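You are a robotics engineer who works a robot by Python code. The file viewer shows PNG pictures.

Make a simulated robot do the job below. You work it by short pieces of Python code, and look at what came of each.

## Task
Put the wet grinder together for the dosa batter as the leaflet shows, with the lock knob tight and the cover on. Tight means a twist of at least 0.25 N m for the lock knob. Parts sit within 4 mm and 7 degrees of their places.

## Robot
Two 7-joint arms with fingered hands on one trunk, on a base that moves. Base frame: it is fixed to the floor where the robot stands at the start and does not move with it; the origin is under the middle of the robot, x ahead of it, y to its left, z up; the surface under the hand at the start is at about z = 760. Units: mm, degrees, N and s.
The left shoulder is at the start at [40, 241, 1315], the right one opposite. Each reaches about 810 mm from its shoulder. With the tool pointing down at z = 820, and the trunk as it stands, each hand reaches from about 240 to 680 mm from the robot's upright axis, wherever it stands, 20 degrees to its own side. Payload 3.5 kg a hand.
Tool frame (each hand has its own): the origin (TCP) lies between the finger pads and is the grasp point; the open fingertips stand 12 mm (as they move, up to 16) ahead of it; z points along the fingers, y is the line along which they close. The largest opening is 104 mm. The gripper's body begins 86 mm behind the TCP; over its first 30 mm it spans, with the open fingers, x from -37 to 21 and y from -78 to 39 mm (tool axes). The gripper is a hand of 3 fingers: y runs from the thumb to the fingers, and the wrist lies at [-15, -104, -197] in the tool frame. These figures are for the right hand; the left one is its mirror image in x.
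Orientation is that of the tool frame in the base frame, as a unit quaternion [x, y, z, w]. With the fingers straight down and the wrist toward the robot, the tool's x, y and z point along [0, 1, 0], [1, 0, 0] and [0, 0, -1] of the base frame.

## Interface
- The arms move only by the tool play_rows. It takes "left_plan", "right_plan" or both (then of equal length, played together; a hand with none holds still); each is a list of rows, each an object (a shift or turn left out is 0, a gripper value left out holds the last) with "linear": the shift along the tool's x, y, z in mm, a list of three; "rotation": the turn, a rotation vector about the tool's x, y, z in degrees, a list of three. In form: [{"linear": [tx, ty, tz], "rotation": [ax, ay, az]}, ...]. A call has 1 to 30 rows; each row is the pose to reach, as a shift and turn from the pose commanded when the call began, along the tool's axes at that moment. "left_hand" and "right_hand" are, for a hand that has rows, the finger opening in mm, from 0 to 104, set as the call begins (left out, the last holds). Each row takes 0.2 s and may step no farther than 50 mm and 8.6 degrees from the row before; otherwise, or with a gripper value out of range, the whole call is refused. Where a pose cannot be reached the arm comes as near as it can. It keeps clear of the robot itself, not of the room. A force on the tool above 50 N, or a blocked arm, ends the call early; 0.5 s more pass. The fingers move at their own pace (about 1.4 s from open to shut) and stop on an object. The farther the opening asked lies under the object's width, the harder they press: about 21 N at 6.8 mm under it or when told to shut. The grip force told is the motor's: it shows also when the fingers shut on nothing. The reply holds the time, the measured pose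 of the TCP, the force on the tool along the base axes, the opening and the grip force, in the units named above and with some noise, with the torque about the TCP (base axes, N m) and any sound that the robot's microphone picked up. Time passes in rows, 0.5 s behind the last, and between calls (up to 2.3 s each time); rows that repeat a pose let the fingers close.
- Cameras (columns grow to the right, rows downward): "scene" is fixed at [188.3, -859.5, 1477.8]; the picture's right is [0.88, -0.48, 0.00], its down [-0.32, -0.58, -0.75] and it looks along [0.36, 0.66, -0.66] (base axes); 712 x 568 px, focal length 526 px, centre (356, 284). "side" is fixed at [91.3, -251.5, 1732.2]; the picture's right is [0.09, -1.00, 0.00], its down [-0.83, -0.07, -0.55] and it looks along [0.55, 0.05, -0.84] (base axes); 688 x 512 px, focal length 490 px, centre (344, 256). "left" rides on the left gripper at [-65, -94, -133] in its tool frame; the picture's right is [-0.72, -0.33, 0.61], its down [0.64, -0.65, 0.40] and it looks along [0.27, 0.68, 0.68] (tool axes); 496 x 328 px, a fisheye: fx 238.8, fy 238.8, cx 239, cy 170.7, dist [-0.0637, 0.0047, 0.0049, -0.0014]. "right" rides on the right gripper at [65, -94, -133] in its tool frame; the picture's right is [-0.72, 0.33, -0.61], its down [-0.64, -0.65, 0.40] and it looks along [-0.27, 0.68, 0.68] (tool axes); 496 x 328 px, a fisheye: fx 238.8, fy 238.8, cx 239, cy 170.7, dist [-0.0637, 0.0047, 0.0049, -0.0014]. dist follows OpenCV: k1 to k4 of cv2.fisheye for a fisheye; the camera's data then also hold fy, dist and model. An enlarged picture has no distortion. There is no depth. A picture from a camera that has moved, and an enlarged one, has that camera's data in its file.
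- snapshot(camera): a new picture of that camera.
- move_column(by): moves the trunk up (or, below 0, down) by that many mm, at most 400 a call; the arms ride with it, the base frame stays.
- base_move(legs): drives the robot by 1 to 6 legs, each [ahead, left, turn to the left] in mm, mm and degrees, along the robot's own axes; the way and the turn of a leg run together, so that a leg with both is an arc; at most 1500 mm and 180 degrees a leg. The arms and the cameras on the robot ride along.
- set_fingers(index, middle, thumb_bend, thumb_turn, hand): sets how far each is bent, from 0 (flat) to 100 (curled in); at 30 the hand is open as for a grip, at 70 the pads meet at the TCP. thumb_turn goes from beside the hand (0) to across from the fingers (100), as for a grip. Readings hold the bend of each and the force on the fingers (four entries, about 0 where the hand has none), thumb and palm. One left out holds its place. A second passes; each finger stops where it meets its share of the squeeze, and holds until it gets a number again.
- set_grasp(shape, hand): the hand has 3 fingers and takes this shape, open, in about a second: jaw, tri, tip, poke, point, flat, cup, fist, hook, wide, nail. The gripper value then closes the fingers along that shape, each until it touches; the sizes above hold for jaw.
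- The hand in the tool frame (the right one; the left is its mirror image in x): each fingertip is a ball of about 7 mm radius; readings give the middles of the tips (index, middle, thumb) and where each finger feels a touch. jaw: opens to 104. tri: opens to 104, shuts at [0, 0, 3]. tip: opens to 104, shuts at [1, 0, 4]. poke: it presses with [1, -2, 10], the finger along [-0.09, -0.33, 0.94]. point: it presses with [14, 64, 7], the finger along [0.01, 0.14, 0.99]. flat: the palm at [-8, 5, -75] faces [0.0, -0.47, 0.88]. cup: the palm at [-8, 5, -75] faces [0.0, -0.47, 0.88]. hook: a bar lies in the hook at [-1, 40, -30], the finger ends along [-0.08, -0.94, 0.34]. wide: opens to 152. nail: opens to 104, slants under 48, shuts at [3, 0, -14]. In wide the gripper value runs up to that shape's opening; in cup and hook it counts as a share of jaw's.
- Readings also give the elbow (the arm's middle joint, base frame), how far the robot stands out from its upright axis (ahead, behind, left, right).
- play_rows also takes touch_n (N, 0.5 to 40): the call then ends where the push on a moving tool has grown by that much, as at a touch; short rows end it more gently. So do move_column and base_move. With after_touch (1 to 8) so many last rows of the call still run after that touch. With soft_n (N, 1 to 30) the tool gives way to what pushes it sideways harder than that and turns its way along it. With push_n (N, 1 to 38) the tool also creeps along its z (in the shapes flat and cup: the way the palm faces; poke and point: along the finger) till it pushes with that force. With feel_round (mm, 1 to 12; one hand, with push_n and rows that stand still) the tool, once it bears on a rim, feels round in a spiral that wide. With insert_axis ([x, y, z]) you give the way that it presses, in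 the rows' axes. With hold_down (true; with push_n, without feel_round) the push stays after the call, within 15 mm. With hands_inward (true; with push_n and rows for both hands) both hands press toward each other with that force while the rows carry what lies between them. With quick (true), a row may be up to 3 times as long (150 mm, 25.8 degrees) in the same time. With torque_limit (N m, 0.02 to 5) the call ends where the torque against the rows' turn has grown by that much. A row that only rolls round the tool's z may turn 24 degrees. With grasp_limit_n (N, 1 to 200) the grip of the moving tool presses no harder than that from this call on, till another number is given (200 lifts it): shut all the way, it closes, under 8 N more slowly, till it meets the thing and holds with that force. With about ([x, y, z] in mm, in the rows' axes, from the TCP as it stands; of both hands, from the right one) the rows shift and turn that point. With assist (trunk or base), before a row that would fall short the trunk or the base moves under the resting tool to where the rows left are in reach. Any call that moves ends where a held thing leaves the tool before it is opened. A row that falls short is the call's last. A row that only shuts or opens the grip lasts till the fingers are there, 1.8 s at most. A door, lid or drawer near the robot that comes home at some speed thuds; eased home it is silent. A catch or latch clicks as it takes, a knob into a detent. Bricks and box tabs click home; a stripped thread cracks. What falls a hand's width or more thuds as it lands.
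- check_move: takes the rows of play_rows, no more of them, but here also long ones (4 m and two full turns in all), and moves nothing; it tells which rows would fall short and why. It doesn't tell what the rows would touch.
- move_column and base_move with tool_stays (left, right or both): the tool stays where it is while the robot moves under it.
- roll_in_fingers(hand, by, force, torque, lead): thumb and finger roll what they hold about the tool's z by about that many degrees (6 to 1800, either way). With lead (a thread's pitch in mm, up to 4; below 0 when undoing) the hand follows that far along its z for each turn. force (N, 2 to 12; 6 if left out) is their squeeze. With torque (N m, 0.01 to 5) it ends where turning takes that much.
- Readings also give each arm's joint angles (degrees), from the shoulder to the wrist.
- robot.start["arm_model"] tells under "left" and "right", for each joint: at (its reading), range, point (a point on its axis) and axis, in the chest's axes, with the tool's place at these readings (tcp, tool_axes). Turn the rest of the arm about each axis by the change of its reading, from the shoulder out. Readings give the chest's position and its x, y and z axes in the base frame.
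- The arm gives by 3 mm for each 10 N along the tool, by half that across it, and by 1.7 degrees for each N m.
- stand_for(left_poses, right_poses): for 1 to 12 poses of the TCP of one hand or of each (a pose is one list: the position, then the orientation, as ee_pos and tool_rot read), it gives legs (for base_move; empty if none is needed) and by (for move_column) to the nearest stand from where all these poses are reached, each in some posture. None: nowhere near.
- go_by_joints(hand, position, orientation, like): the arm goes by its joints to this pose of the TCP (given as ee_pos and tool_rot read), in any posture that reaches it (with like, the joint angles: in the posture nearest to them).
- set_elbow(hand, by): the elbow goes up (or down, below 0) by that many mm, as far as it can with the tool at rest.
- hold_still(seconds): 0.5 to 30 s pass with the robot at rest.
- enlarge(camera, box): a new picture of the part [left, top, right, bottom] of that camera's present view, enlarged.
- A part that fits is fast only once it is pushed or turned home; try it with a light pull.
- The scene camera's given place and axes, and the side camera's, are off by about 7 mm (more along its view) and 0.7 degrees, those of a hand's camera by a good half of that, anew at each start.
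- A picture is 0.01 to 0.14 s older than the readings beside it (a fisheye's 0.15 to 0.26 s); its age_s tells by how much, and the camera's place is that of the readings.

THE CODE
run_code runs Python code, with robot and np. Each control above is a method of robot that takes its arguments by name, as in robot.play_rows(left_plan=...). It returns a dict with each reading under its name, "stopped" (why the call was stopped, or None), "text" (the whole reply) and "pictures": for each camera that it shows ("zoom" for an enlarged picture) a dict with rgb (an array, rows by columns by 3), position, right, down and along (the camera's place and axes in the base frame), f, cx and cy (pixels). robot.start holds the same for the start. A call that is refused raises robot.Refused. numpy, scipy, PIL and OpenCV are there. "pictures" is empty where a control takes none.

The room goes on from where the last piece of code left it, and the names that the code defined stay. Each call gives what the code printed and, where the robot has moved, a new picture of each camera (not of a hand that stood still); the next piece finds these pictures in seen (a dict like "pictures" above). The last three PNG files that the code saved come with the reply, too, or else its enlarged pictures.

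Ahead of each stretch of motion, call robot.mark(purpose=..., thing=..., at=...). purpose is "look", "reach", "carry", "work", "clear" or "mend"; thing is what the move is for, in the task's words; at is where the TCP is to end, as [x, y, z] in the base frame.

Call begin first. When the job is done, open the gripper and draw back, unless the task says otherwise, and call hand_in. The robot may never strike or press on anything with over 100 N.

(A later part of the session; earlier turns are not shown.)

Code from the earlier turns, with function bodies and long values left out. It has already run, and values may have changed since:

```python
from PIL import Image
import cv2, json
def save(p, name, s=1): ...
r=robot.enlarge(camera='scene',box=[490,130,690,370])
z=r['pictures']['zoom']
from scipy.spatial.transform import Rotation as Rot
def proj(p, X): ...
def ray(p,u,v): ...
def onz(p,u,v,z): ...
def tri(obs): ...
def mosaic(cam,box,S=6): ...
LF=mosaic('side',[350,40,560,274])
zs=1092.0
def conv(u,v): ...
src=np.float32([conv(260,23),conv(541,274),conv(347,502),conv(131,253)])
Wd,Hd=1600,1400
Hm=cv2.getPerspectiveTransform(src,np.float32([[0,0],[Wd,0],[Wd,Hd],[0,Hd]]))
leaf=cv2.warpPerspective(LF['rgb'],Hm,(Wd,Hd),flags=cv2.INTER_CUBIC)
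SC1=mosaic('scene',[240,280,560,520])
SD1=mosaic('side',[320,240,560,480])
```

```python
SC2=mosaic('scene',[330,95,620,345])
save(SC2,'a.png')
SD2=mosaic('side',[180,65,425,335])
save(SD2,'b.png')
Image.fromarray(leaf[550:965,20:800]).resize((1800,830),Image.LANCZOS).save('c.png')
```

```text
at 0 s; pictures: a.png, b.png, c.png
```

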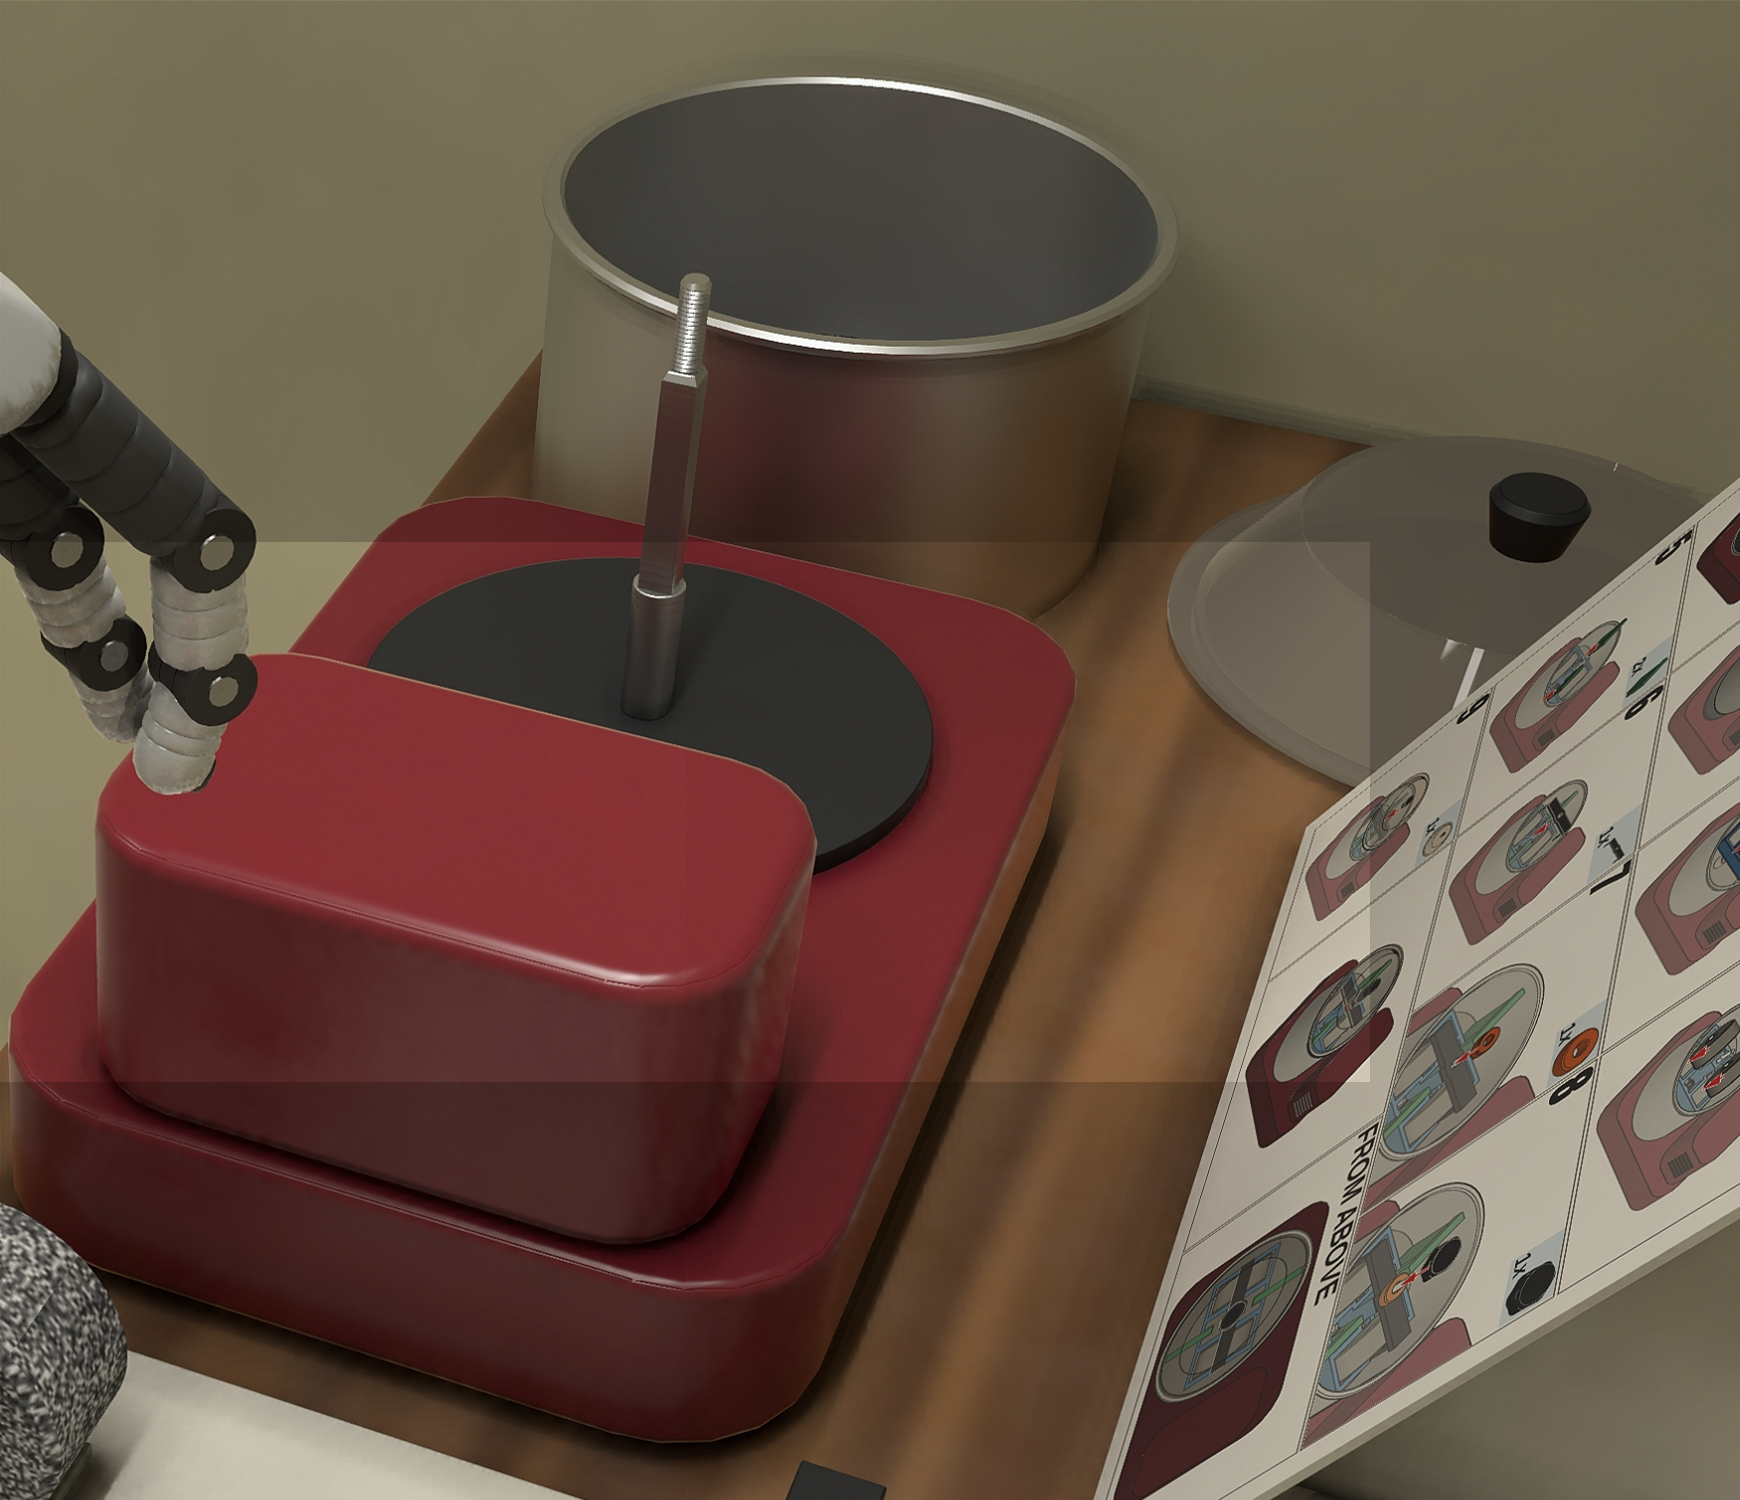

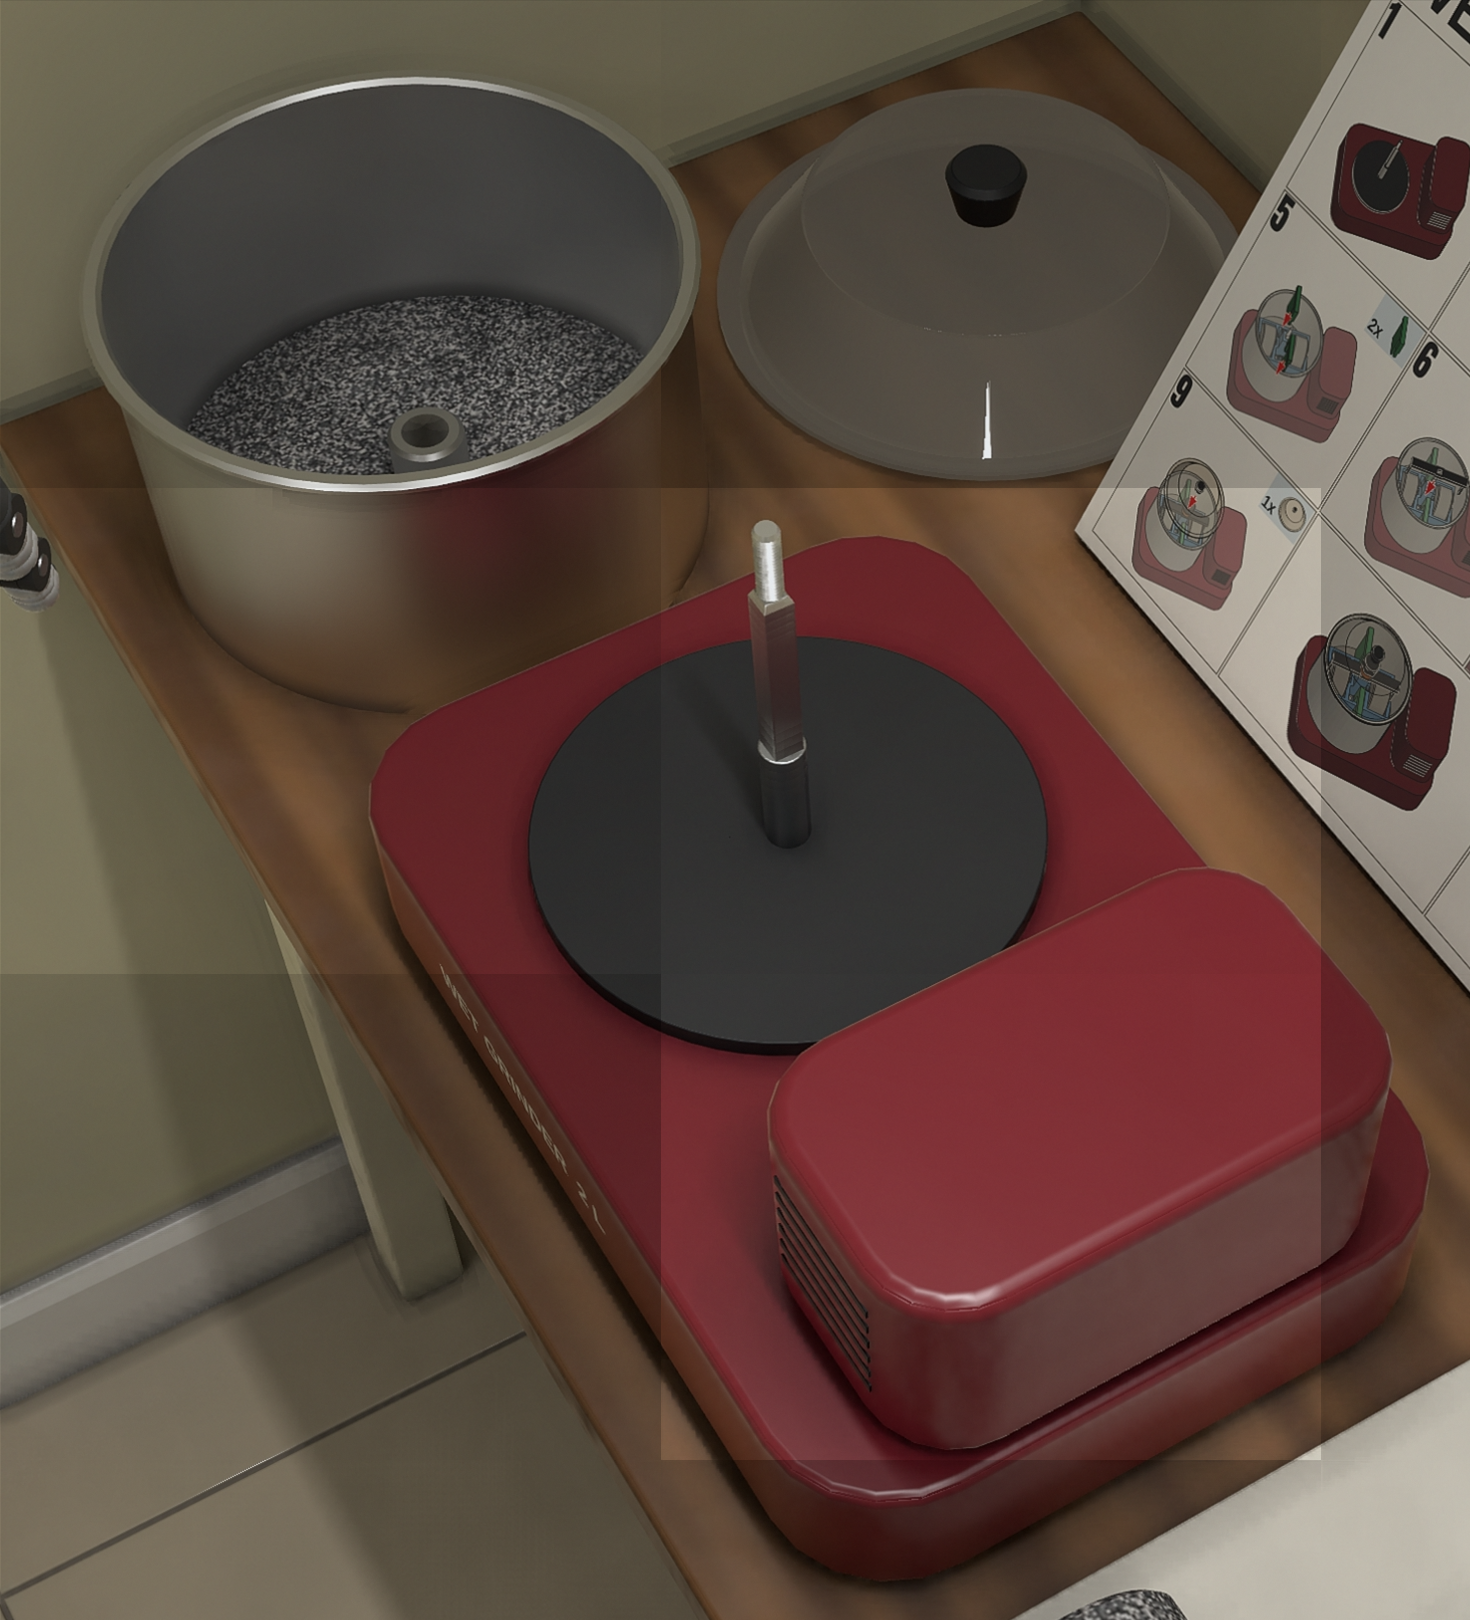

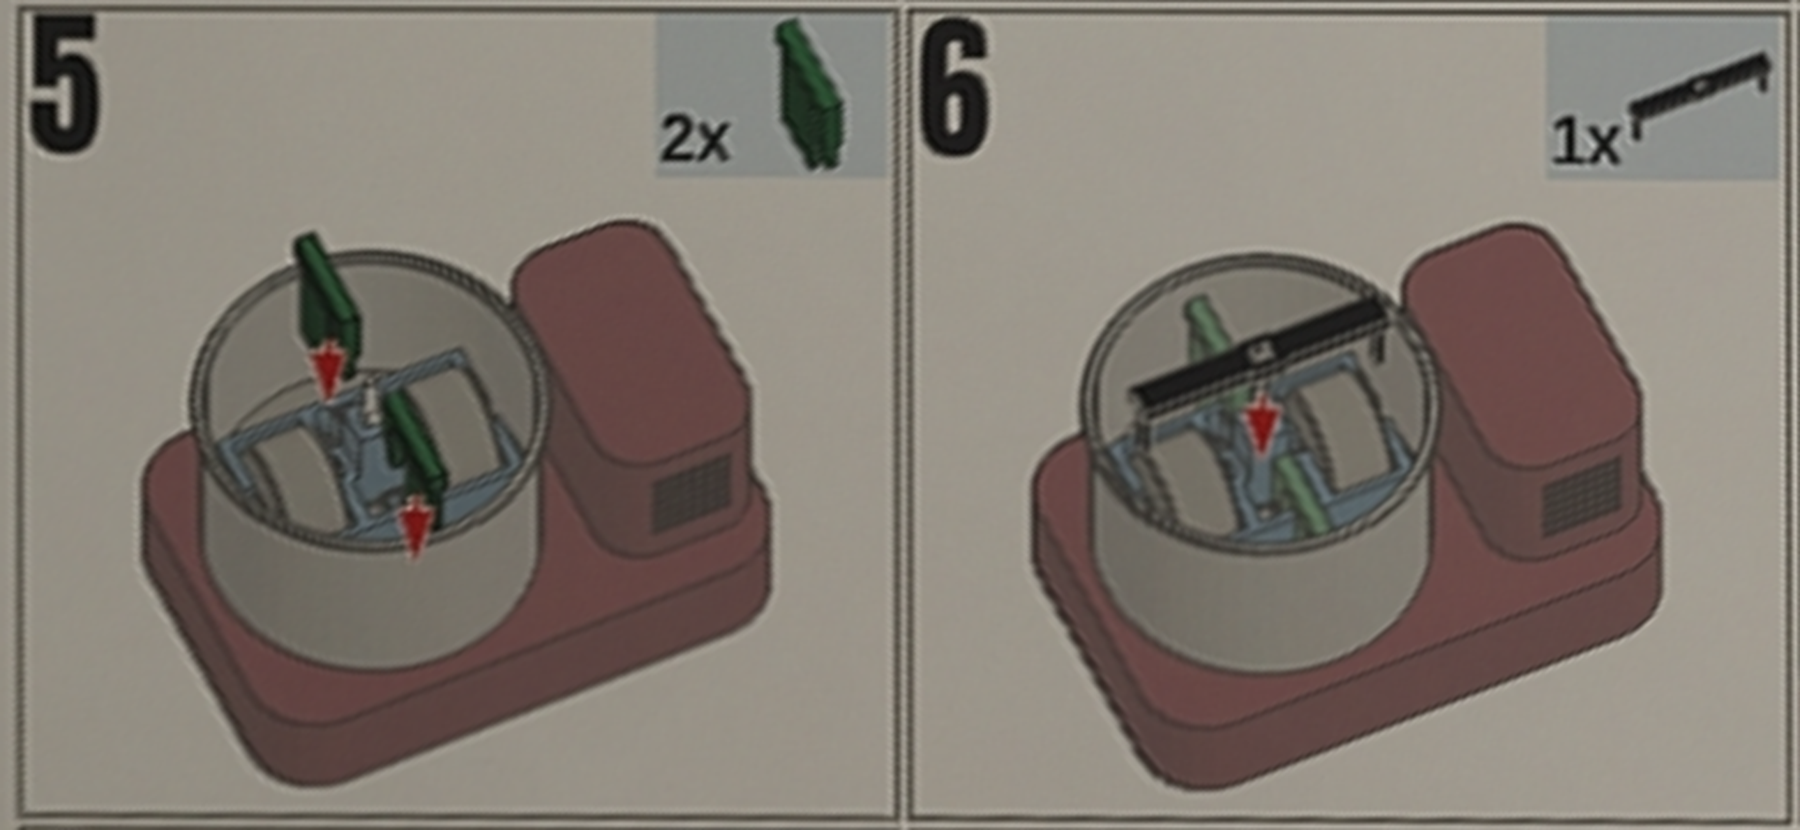

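```python
k=1/0.85
pts={
'hA':[(SC1,581*k,412*k),(SD1,535,690)],
'hB':[(SC1,906*k,526*k),(SD1,794,529)],
'hD':[(SC1,293*k,903*k),(SD1,897,1199)],
'hC':[(SC1,666*k,1062*k),(SD1,1175,1003)],
'mat':[(SC1,1584*k,538*k),(SD1,1001,101)],
'washer':[(SC1,140*k,727*k),(SD1,623,1230)],
'knob':[(SC1,938*k,1022*k),(SD1,1226,797)],
'barhole':[(SC1,1087*k,532*k),(SD1,949,424)],
'ax1':[(SC1,373*k,277*k),(SD1,314,764)],
'ax2':[(SC1,185*k,543*k),(SD1,530,1089)],
'sock1':[(SC1,490*k,654*k),(SD1,744,906)],
'barend':[(SC1,1141*k,298*k),(SD1,744,230)],
'barend2':[(SC1,1212*k,320*k),(SD1,799,198)],
'wip1':[(SC1,1470*k,374*k),(SD1,1040,94)],
'shaft':[(SC2,696,281),(SD2,766,530)],
'shaftsq':[(SC2,685,374),(SD2,771,600)],
'shaftrd':[(SC2,659,588),(SD2,782,750)],
'shaft0':[(SC2,645,707),(SD2,787,830)],
'cknob':[(SC2,1540,492),(SD2,986,170)],
'leaf':[(SC1,1359*k,431*k),(SD1,820,160)],
}
for n,o in pts.items():
    X,res=tri(o); print(n,X.round(1),np.round(res,1))
```

```text
hA [ 469.9 -348.1  800.6] [5.9 5.9]
hB [ 539.1 -436.6  796.7] [5.4 5.4]
hD [ 316.5 -462.4  793.7] [7.3 7.3]
hC [ 385.3 -553.3  792.1] [6.9 6.9]
mat [ 748.3 -529.5  764.5] [3.8 3.8]
washer [ 301.8 -380.4  783.9] [7.7 7.7]
knob [ 457.1 -577.8  788.7] [6.5 6.5]
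barhole [ 569.2 -484.4  827.9] [4.5 4.5]
ax1 [ 430.  -275.8  818.9] [6.6 6.6]
ax2 [ 333.1 -347.6  816.6] [7.4 7.4]
sock1 [ 402.3 -416.7  797.8] [7.2 7.2]
barend [ 640.8 -416.1  829.3] [3.5 3.5]
barend2 [ 654.8 -435.7  830.4] [3.8 3.8]
wip1 [ 683.3 -514.1  866.2] [3.5 3.5]
shaft [ 796.7 -114.3 1018. ] [2.3 2.3]
shaftsq [ 796.9 -114.   984.8] [2. 2.]
shaftrd [ 798.6 -112.7  903.1] [2.9 2.9]
shaft0 [ 800.5 -111.4  853.3] [3.6 3.6]
cknob [1201.  -152.7  849.6] [1.7 1.7]
leaf [ 714.2 -457.8  764.3] [4.1 4.1]
at 0 s; pictures: none, as the robot has not moved
```

```python
def zoom(cam,box):
    return robot.enlarge(camera=cam,box=[int(round(b)) for b in box])['pictures']['zoom']
R0a=zoom('right',[55,150,255,310]); save(R0a,'a.png',2)
print({k:(v if k!='rgb' else v.shape) for k,v in R0a.items()})
L0a=zoom('left',[290,50,410,170]); save(L0a,'b.png',2)
print({k:(v if k!='rgb' else v.shape) for k,v in L0a.items()})
L0b=zoom('left',[200,40,330,180]); save(L0b,'c.png',2)
```

```text
{'position': array([ 272.3, -366.9, 1275.9]), 'right': array([ 0.3245, -0.7178,  0.616 ]), 'down': array([-0.6521, -0.6415, -0.404 ]), 'along': array([ 0.6852, -0.2707, -0.6763]), 'f': 356.1, 'cx': 468.0, 'cy': 91.4, 'age_s': 0.214, 'rgb': (496, 496, 3)}
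{'position': array([ 470. ,  -11.2, 1275.6]), 'right': array([-0.3256, -0.7192, -0.6137]), 'down': array([-0.6522,  0.6408, -0.405 ]), 'along': array([ 0.6845,  0.2683, -0.6778]), 'f': 578.2, 'cx': -125.8, 'cy': 468.1, 'age_s': 0.205, 'rgb': (496, 496, 3)}
at 0 s; pictures: a.png, b.png, c.png
```

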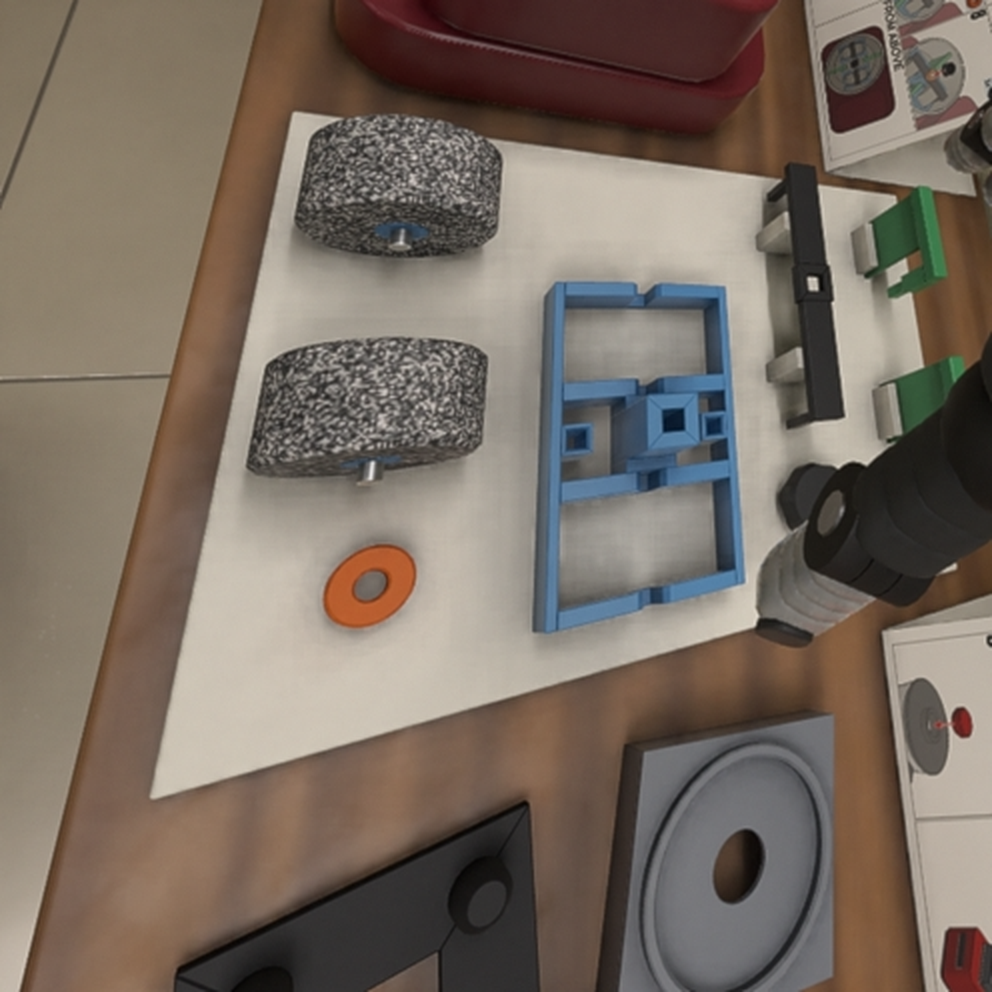

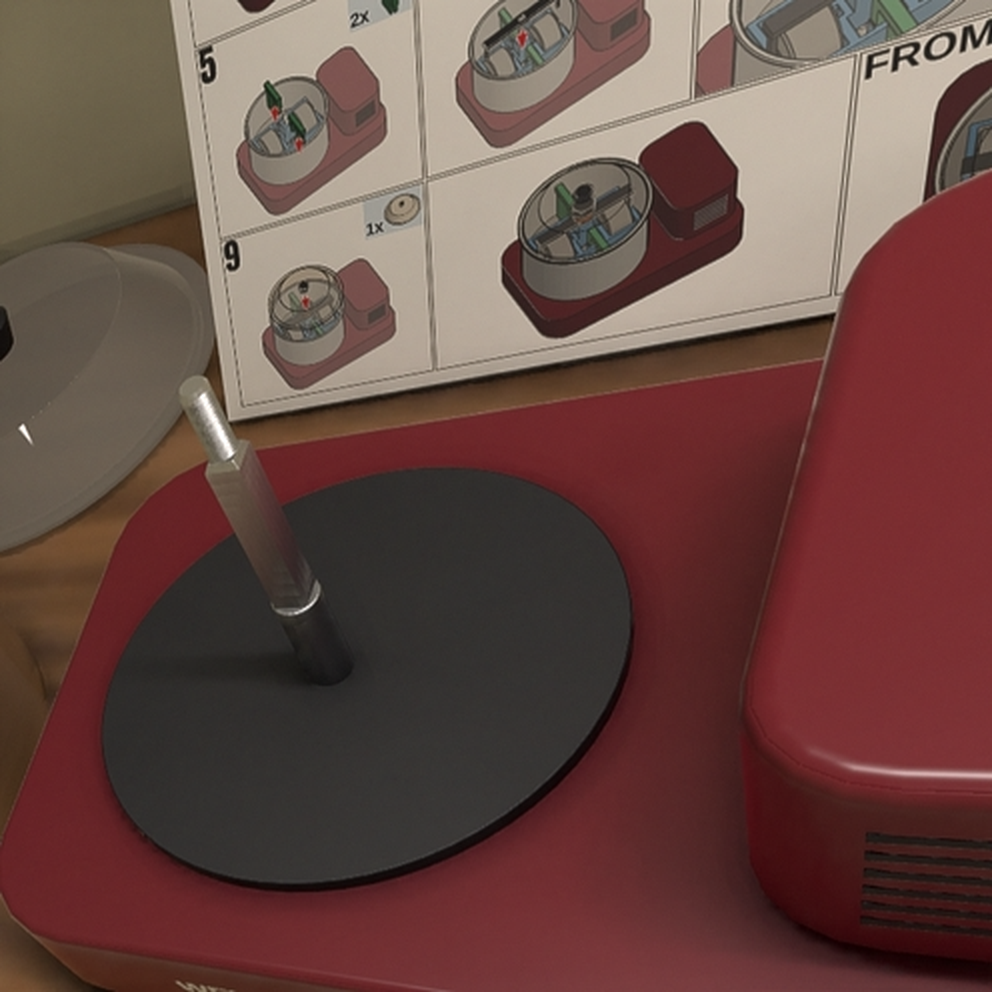

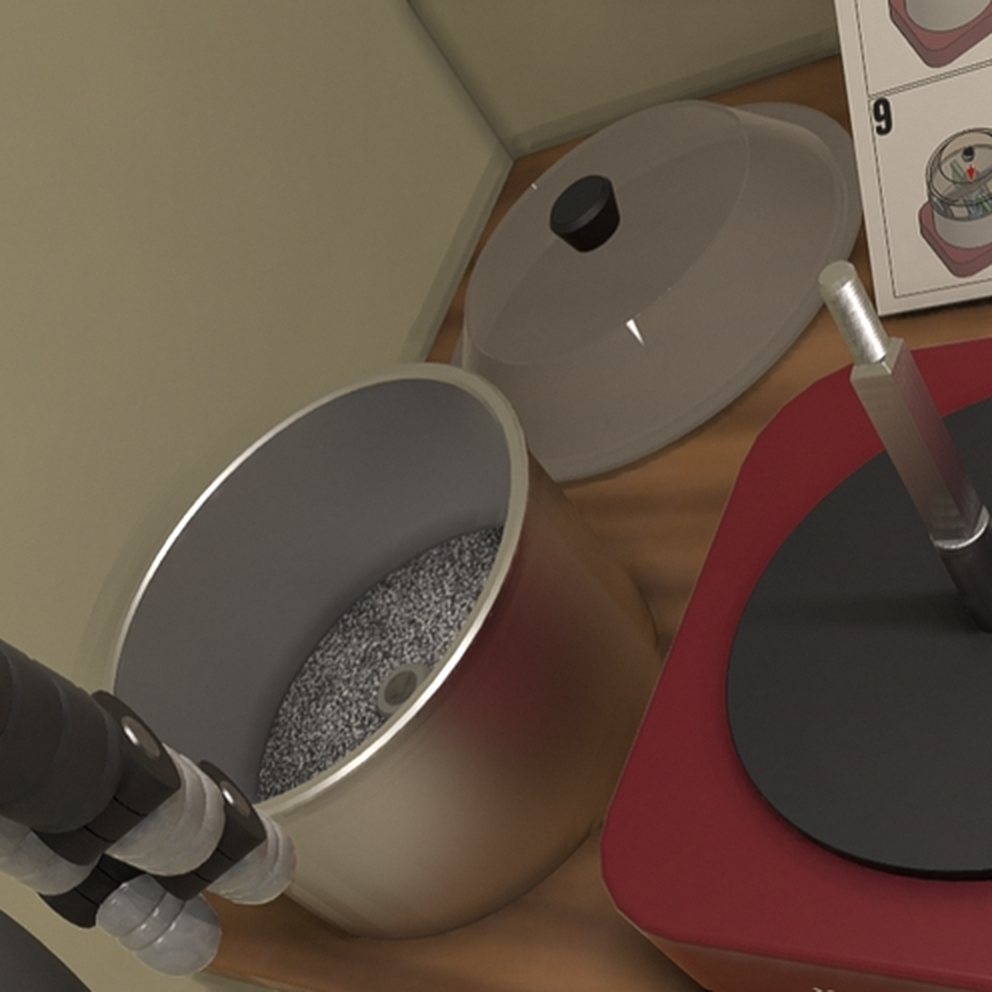

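```python
from PIL import ImageDraw
CAL={c:np.zeros(6) for c in ['scene','side','left','right']}   # rotvec(rad), shift(mm) in camera axes
def mk(p,cam):
    Rn=np.stack([p['right'],p['down'],p['along']],1); U,_,Vt=np.linalg.svd(Rn); Rn=U@Vt
    return dict(cam=cam,pos=np.array(p['position'],float),Rn=Rn,Q=np.eye(3),f=p['f'],cx=p['cx'],cy=p['cy'],rgb=p['rgb'])
def eff(v,cal=None):
    c=(cal or CAL)[v['cam']]
    return v['pos']+v['Rn']@c[3:], v['Rn']@Rot.from_rotvec(c[:3]).as_matrix()@v['Q']
def P(v,X,cal=None):
    o,R=eff(v,cal); d=(np.asarray(X,float)-o)@R
    return np.stack([v['cx']+v['f']*d[...,0]/d[...,2],v['cy']+v['f']*d[...,1]/d[...,2]],-1)
def RAY(v,u,w,cal=None):
    o,R=eff(v,cal); d=R@np.array([(u-v['cx'])/v['f'],(w-v['cy'])/v['f'],1.]); return o,d/np.linalg.norm(d)
def ONZ(v,u,w,z):
    o,d=RAY(v,u,w); return o+d*(z-o[2])/d[2]
def TRI(obs,cal=None):
    A=np.zeros((3,3)); b=np.zeros(3); rs=[]
    for v,u,w in obs:
        o,d=RAY(v,u,w,cal); M=np.eye(3)-np.outer(d,d); A+=M; b+=M@o; rs.append((o,d))
    X=np.linalg.solve(A,b)
    return X,np.array([np.linalg.norm(np.cross(X-o,d)) for o,d in rs])
def look(cam,X,half,N=900,up=(0,0,1),base=None):
    """virtual pinhole view centred on X, +-half mm wide"""
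    X=np.asarray(X,float)
    b=base or robot.snapshot(camera=cam)['pictures'][cam]
    v0=mk(b,cam); o,R=eff(v0)
    a=X-o; D=np.linalg.norm(a); a/=D
    r=np.cross(a,np.asarray(up,float)); r/=np.linalg.norm(r); dn=np.cross(a,r)
    Q=R.T@np.stack([r,dn,a],1); f=N/2*D/half
    cs=np.array([[x,y,f] for x in np.linspace(-N/2,N/2,5) for y in np.linspace(-N/2,N/2,5)])@Q.T@v0['Rn'].T+v0['pos']
    px=proj(b,cs); H,W=b['rgb'].shape[:2]
    l,t=np.maximum(px.min(0)-1,0); rr,bb=np.minimum(px.max(0)+1,[W,H])
    z=robot.enlarge(camera=cam,box=[int(l),int(t),int(np.ceil(rr)),int(np.ceil(bb))])['pictures']['zoom']
    vz=mk(z,cam)
    Kz=np.array([[z['f'],0,z['cx']-.5],[0,z['f'],z['cy']-.5],[0,0,1]]); Kv=np.array([[f,0,N/2-.5],[0,f,N/2-.5],[0,0,1]])
    Hh=Kz@Q@np.linalg.inv(Kv)
    img=cv2.warpPerspective(np.ascontiguousarray(z['rgb']),Hh,(N,N),flags=cv2.INTER_CUBIC|cv2.WARP_INVERSE_MAP)
    vz.update(Q=Q,f=f,cx=N/2,cy=N/2,rgb=img); return vz
def sheet(vs,name,cols=None,marks=None,gain=1.0):
    cols=cols or len(vs); N=vs[0]['rgb'].shape[0]; Wd=vs[0]['rgb'].shape[1]; rows=(len(vs)+cols-1)//cols
    im=Image.new('RGB',(Wd*cols,N*rows))
    for i,v in enumerate(vs):
        a=v['rgb']
        if gain!=1.0: a=(255*(a/255.)**(1/gain)).astype(np.uint8)
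        t=Image.fromarray(a); d=ImageDraw.Draw(t)
        if marks is not None:
            for m in marks:
                m=np.atleast_2d(m); q=P(v,m)
                if len(m)==1: u,w=q[0]; d.line([u-6,w,u+6,w],fill=(255,0,255)); d.line([u,w-6,u,w+6],fill=(255,0,255))
                else: d.line([tuple(x) for x in q],fill=(255,0,255))
        im.paste(t,((i%cols)*Wd,(i//cols)*N))
    im.save(name)
vSC1,vSC2,vSD1,vSD2=mk(SC1,'scene'),mk(SC2,'scene'),mk(SD1,'side'),mk(SD2,'side')
vR0w=look('right',[665,-535,820],75); vS0w=look('scene',[665,-535,820],75)
sheet([vR0w,vS0w],'a.png')
vR0h=look('right',[428,-450,790],125,N=1200); sheet([vR0h],'b.png')
vR0s=look('right',[370,-320,800],125,N=1200); sheet([vR0s],'c.png')
```

```text
at 0 s; pictures: a.png, b.png, c.png
```

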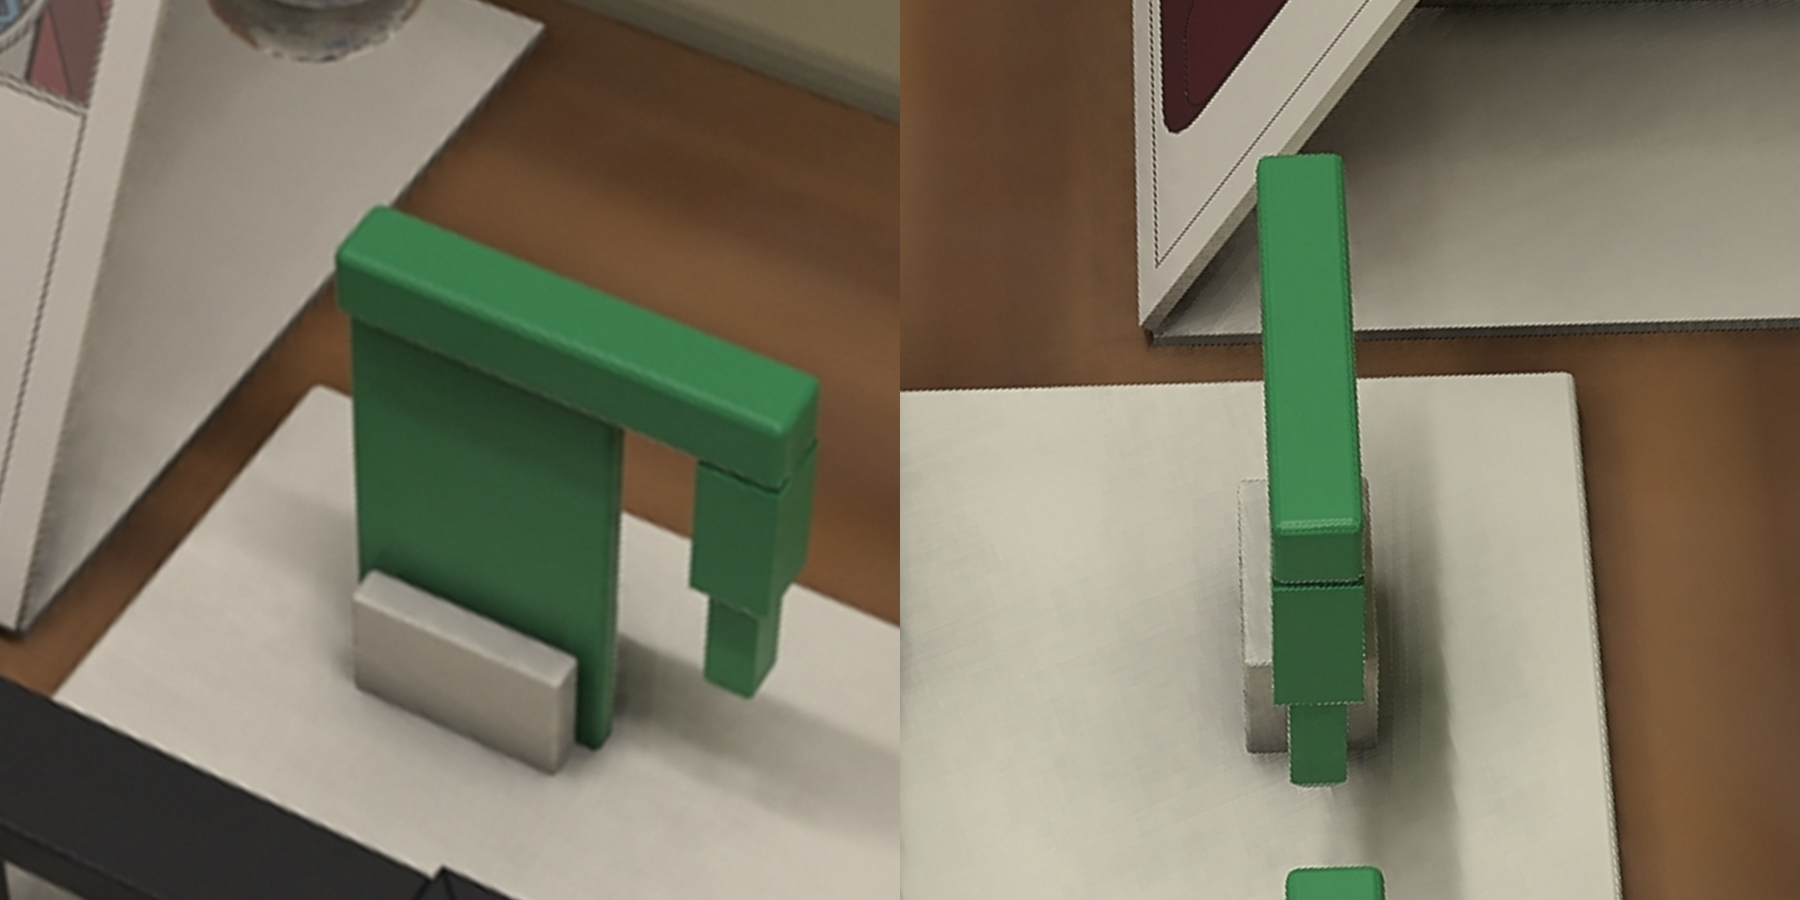

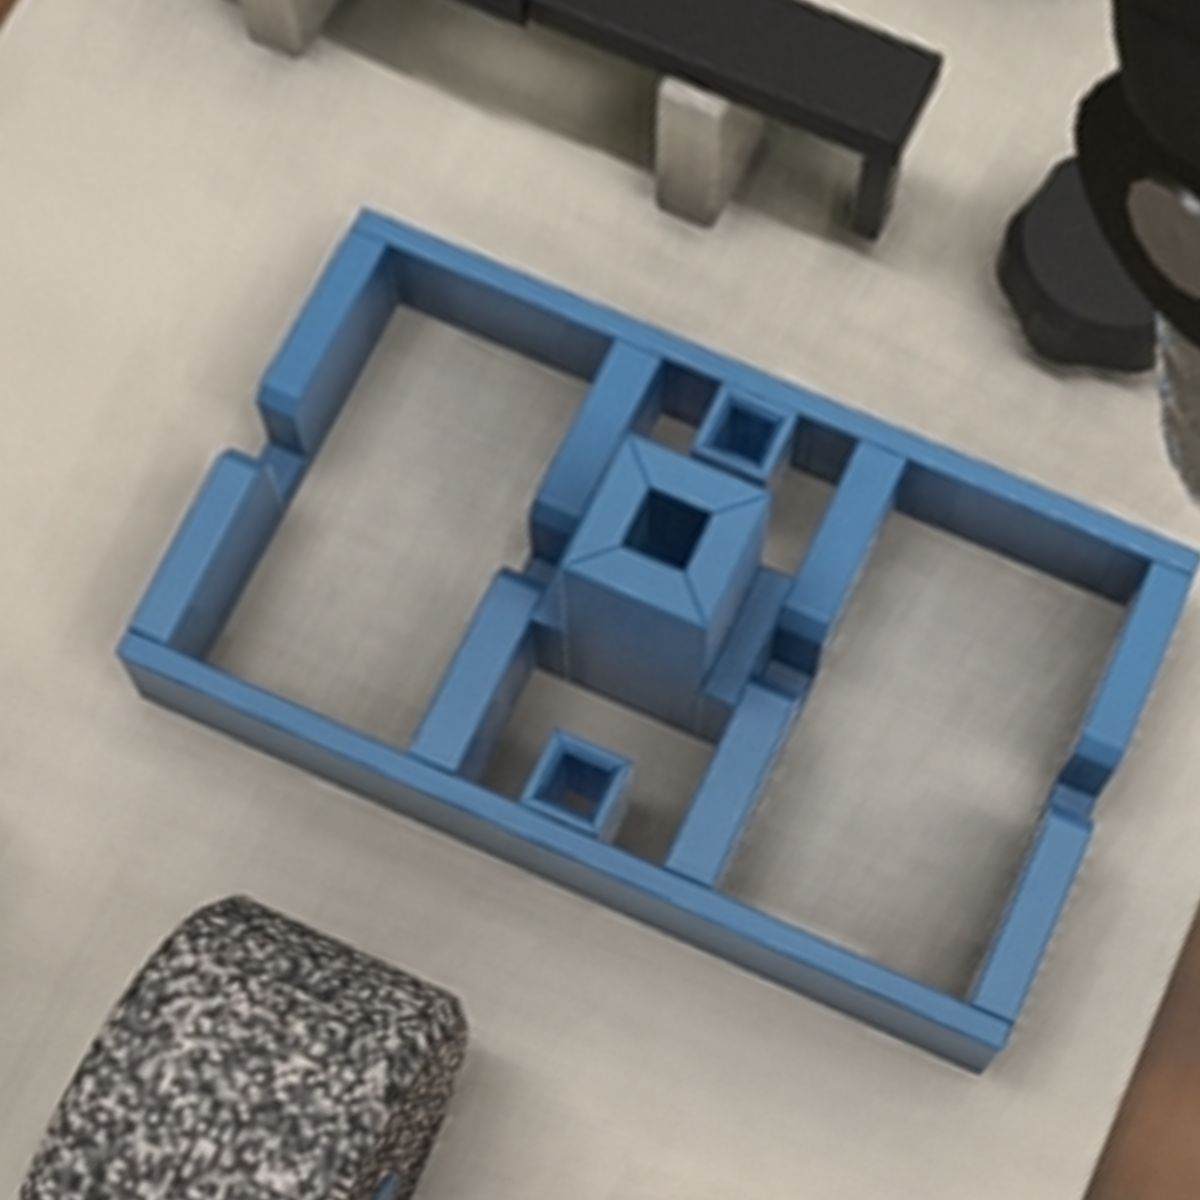

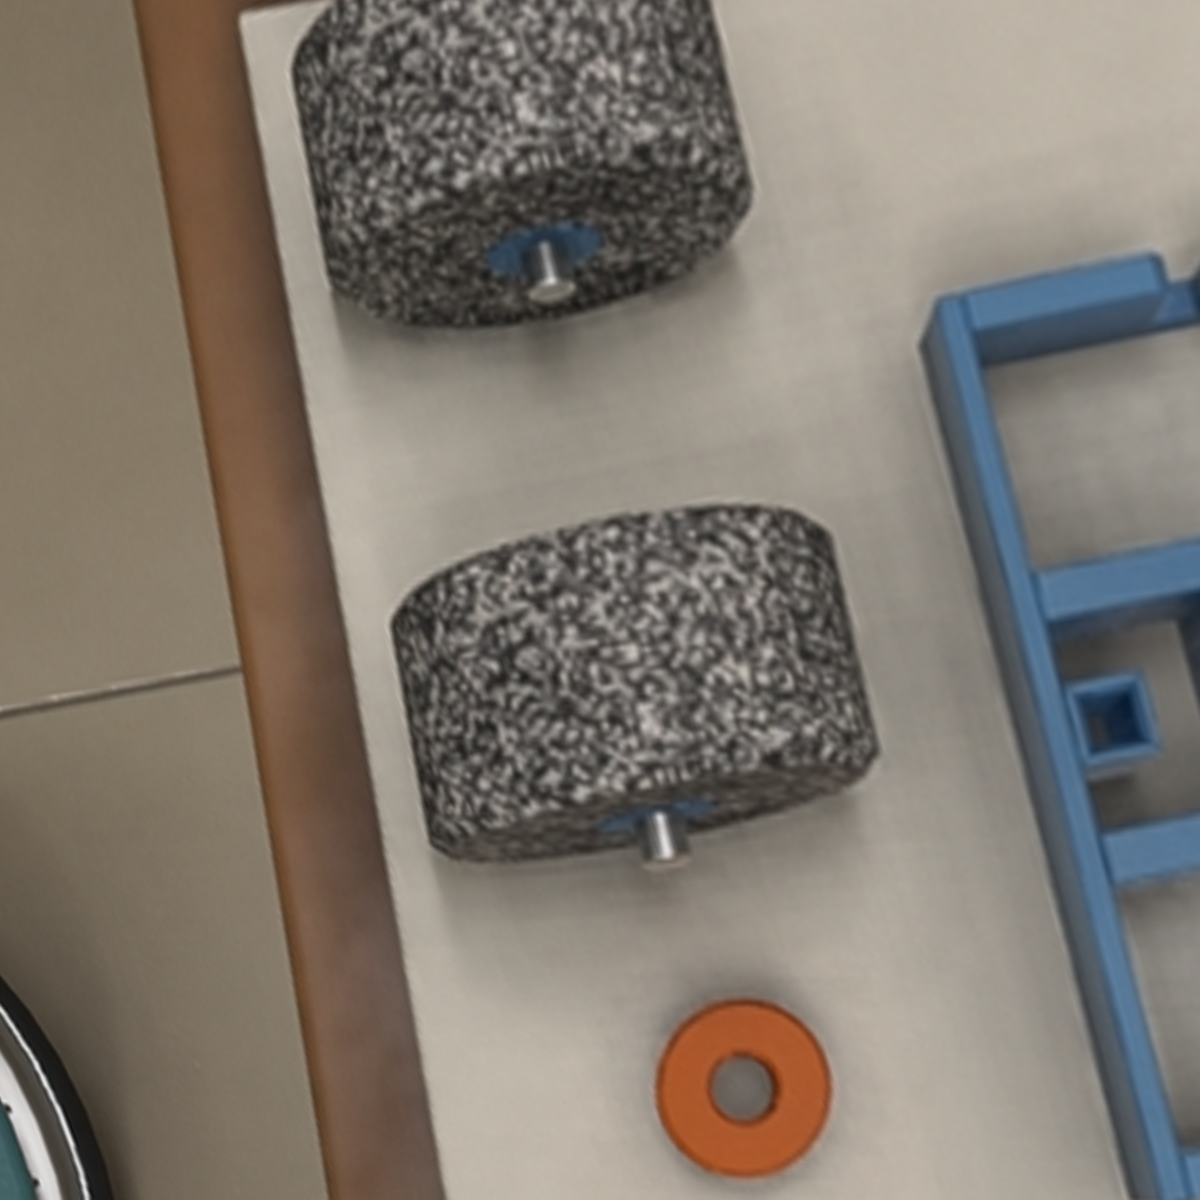

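```python
S=robot.start
def pose(r,h): return np.array(r[h+'_ee_pos'],float), Rot.from_quat(r[h+'_tool_rot']).as_matrix()
def tips(r,h):
    p,R=pose(r,h); return np.array(r[h+'_fingertips'])@R.T+p
tl,tr=tips(S,'left'),tips(S,'right'); print(tl,tr)
T0=[look('scene',tl.mean(0)*0+S['left_ee_pos'],90),look('side',S['left_ee_pos'],90),look('scene',S['right_ee_pos'],90),look('side',S['right_ee_pos'],90)]
sheet(T0,'a.png',2,marks=list(tl)+list(tr))
vL0l=look('left',[880,-330,850],200,N=1300); sheet([vL0l],'b.png')
vL0s=look('left',[797,-114,935],110,N=1000); sheet([vL0s],'c.png')
```

```text
[[ 622.5   49.4 1140.7]
 [ 623.2   66.3 1138.9]
 [ 504.5   55.2 1141.5]] [[ 425.71787096 -425.66523037 1141.1       ]
 [ 426.36581735 -444.06713694 1140.3       ]
 [ 308.30023607 -431.73309793 1142.4       ]]
at 0 s; pictures: a.png, b.png, c.png
```

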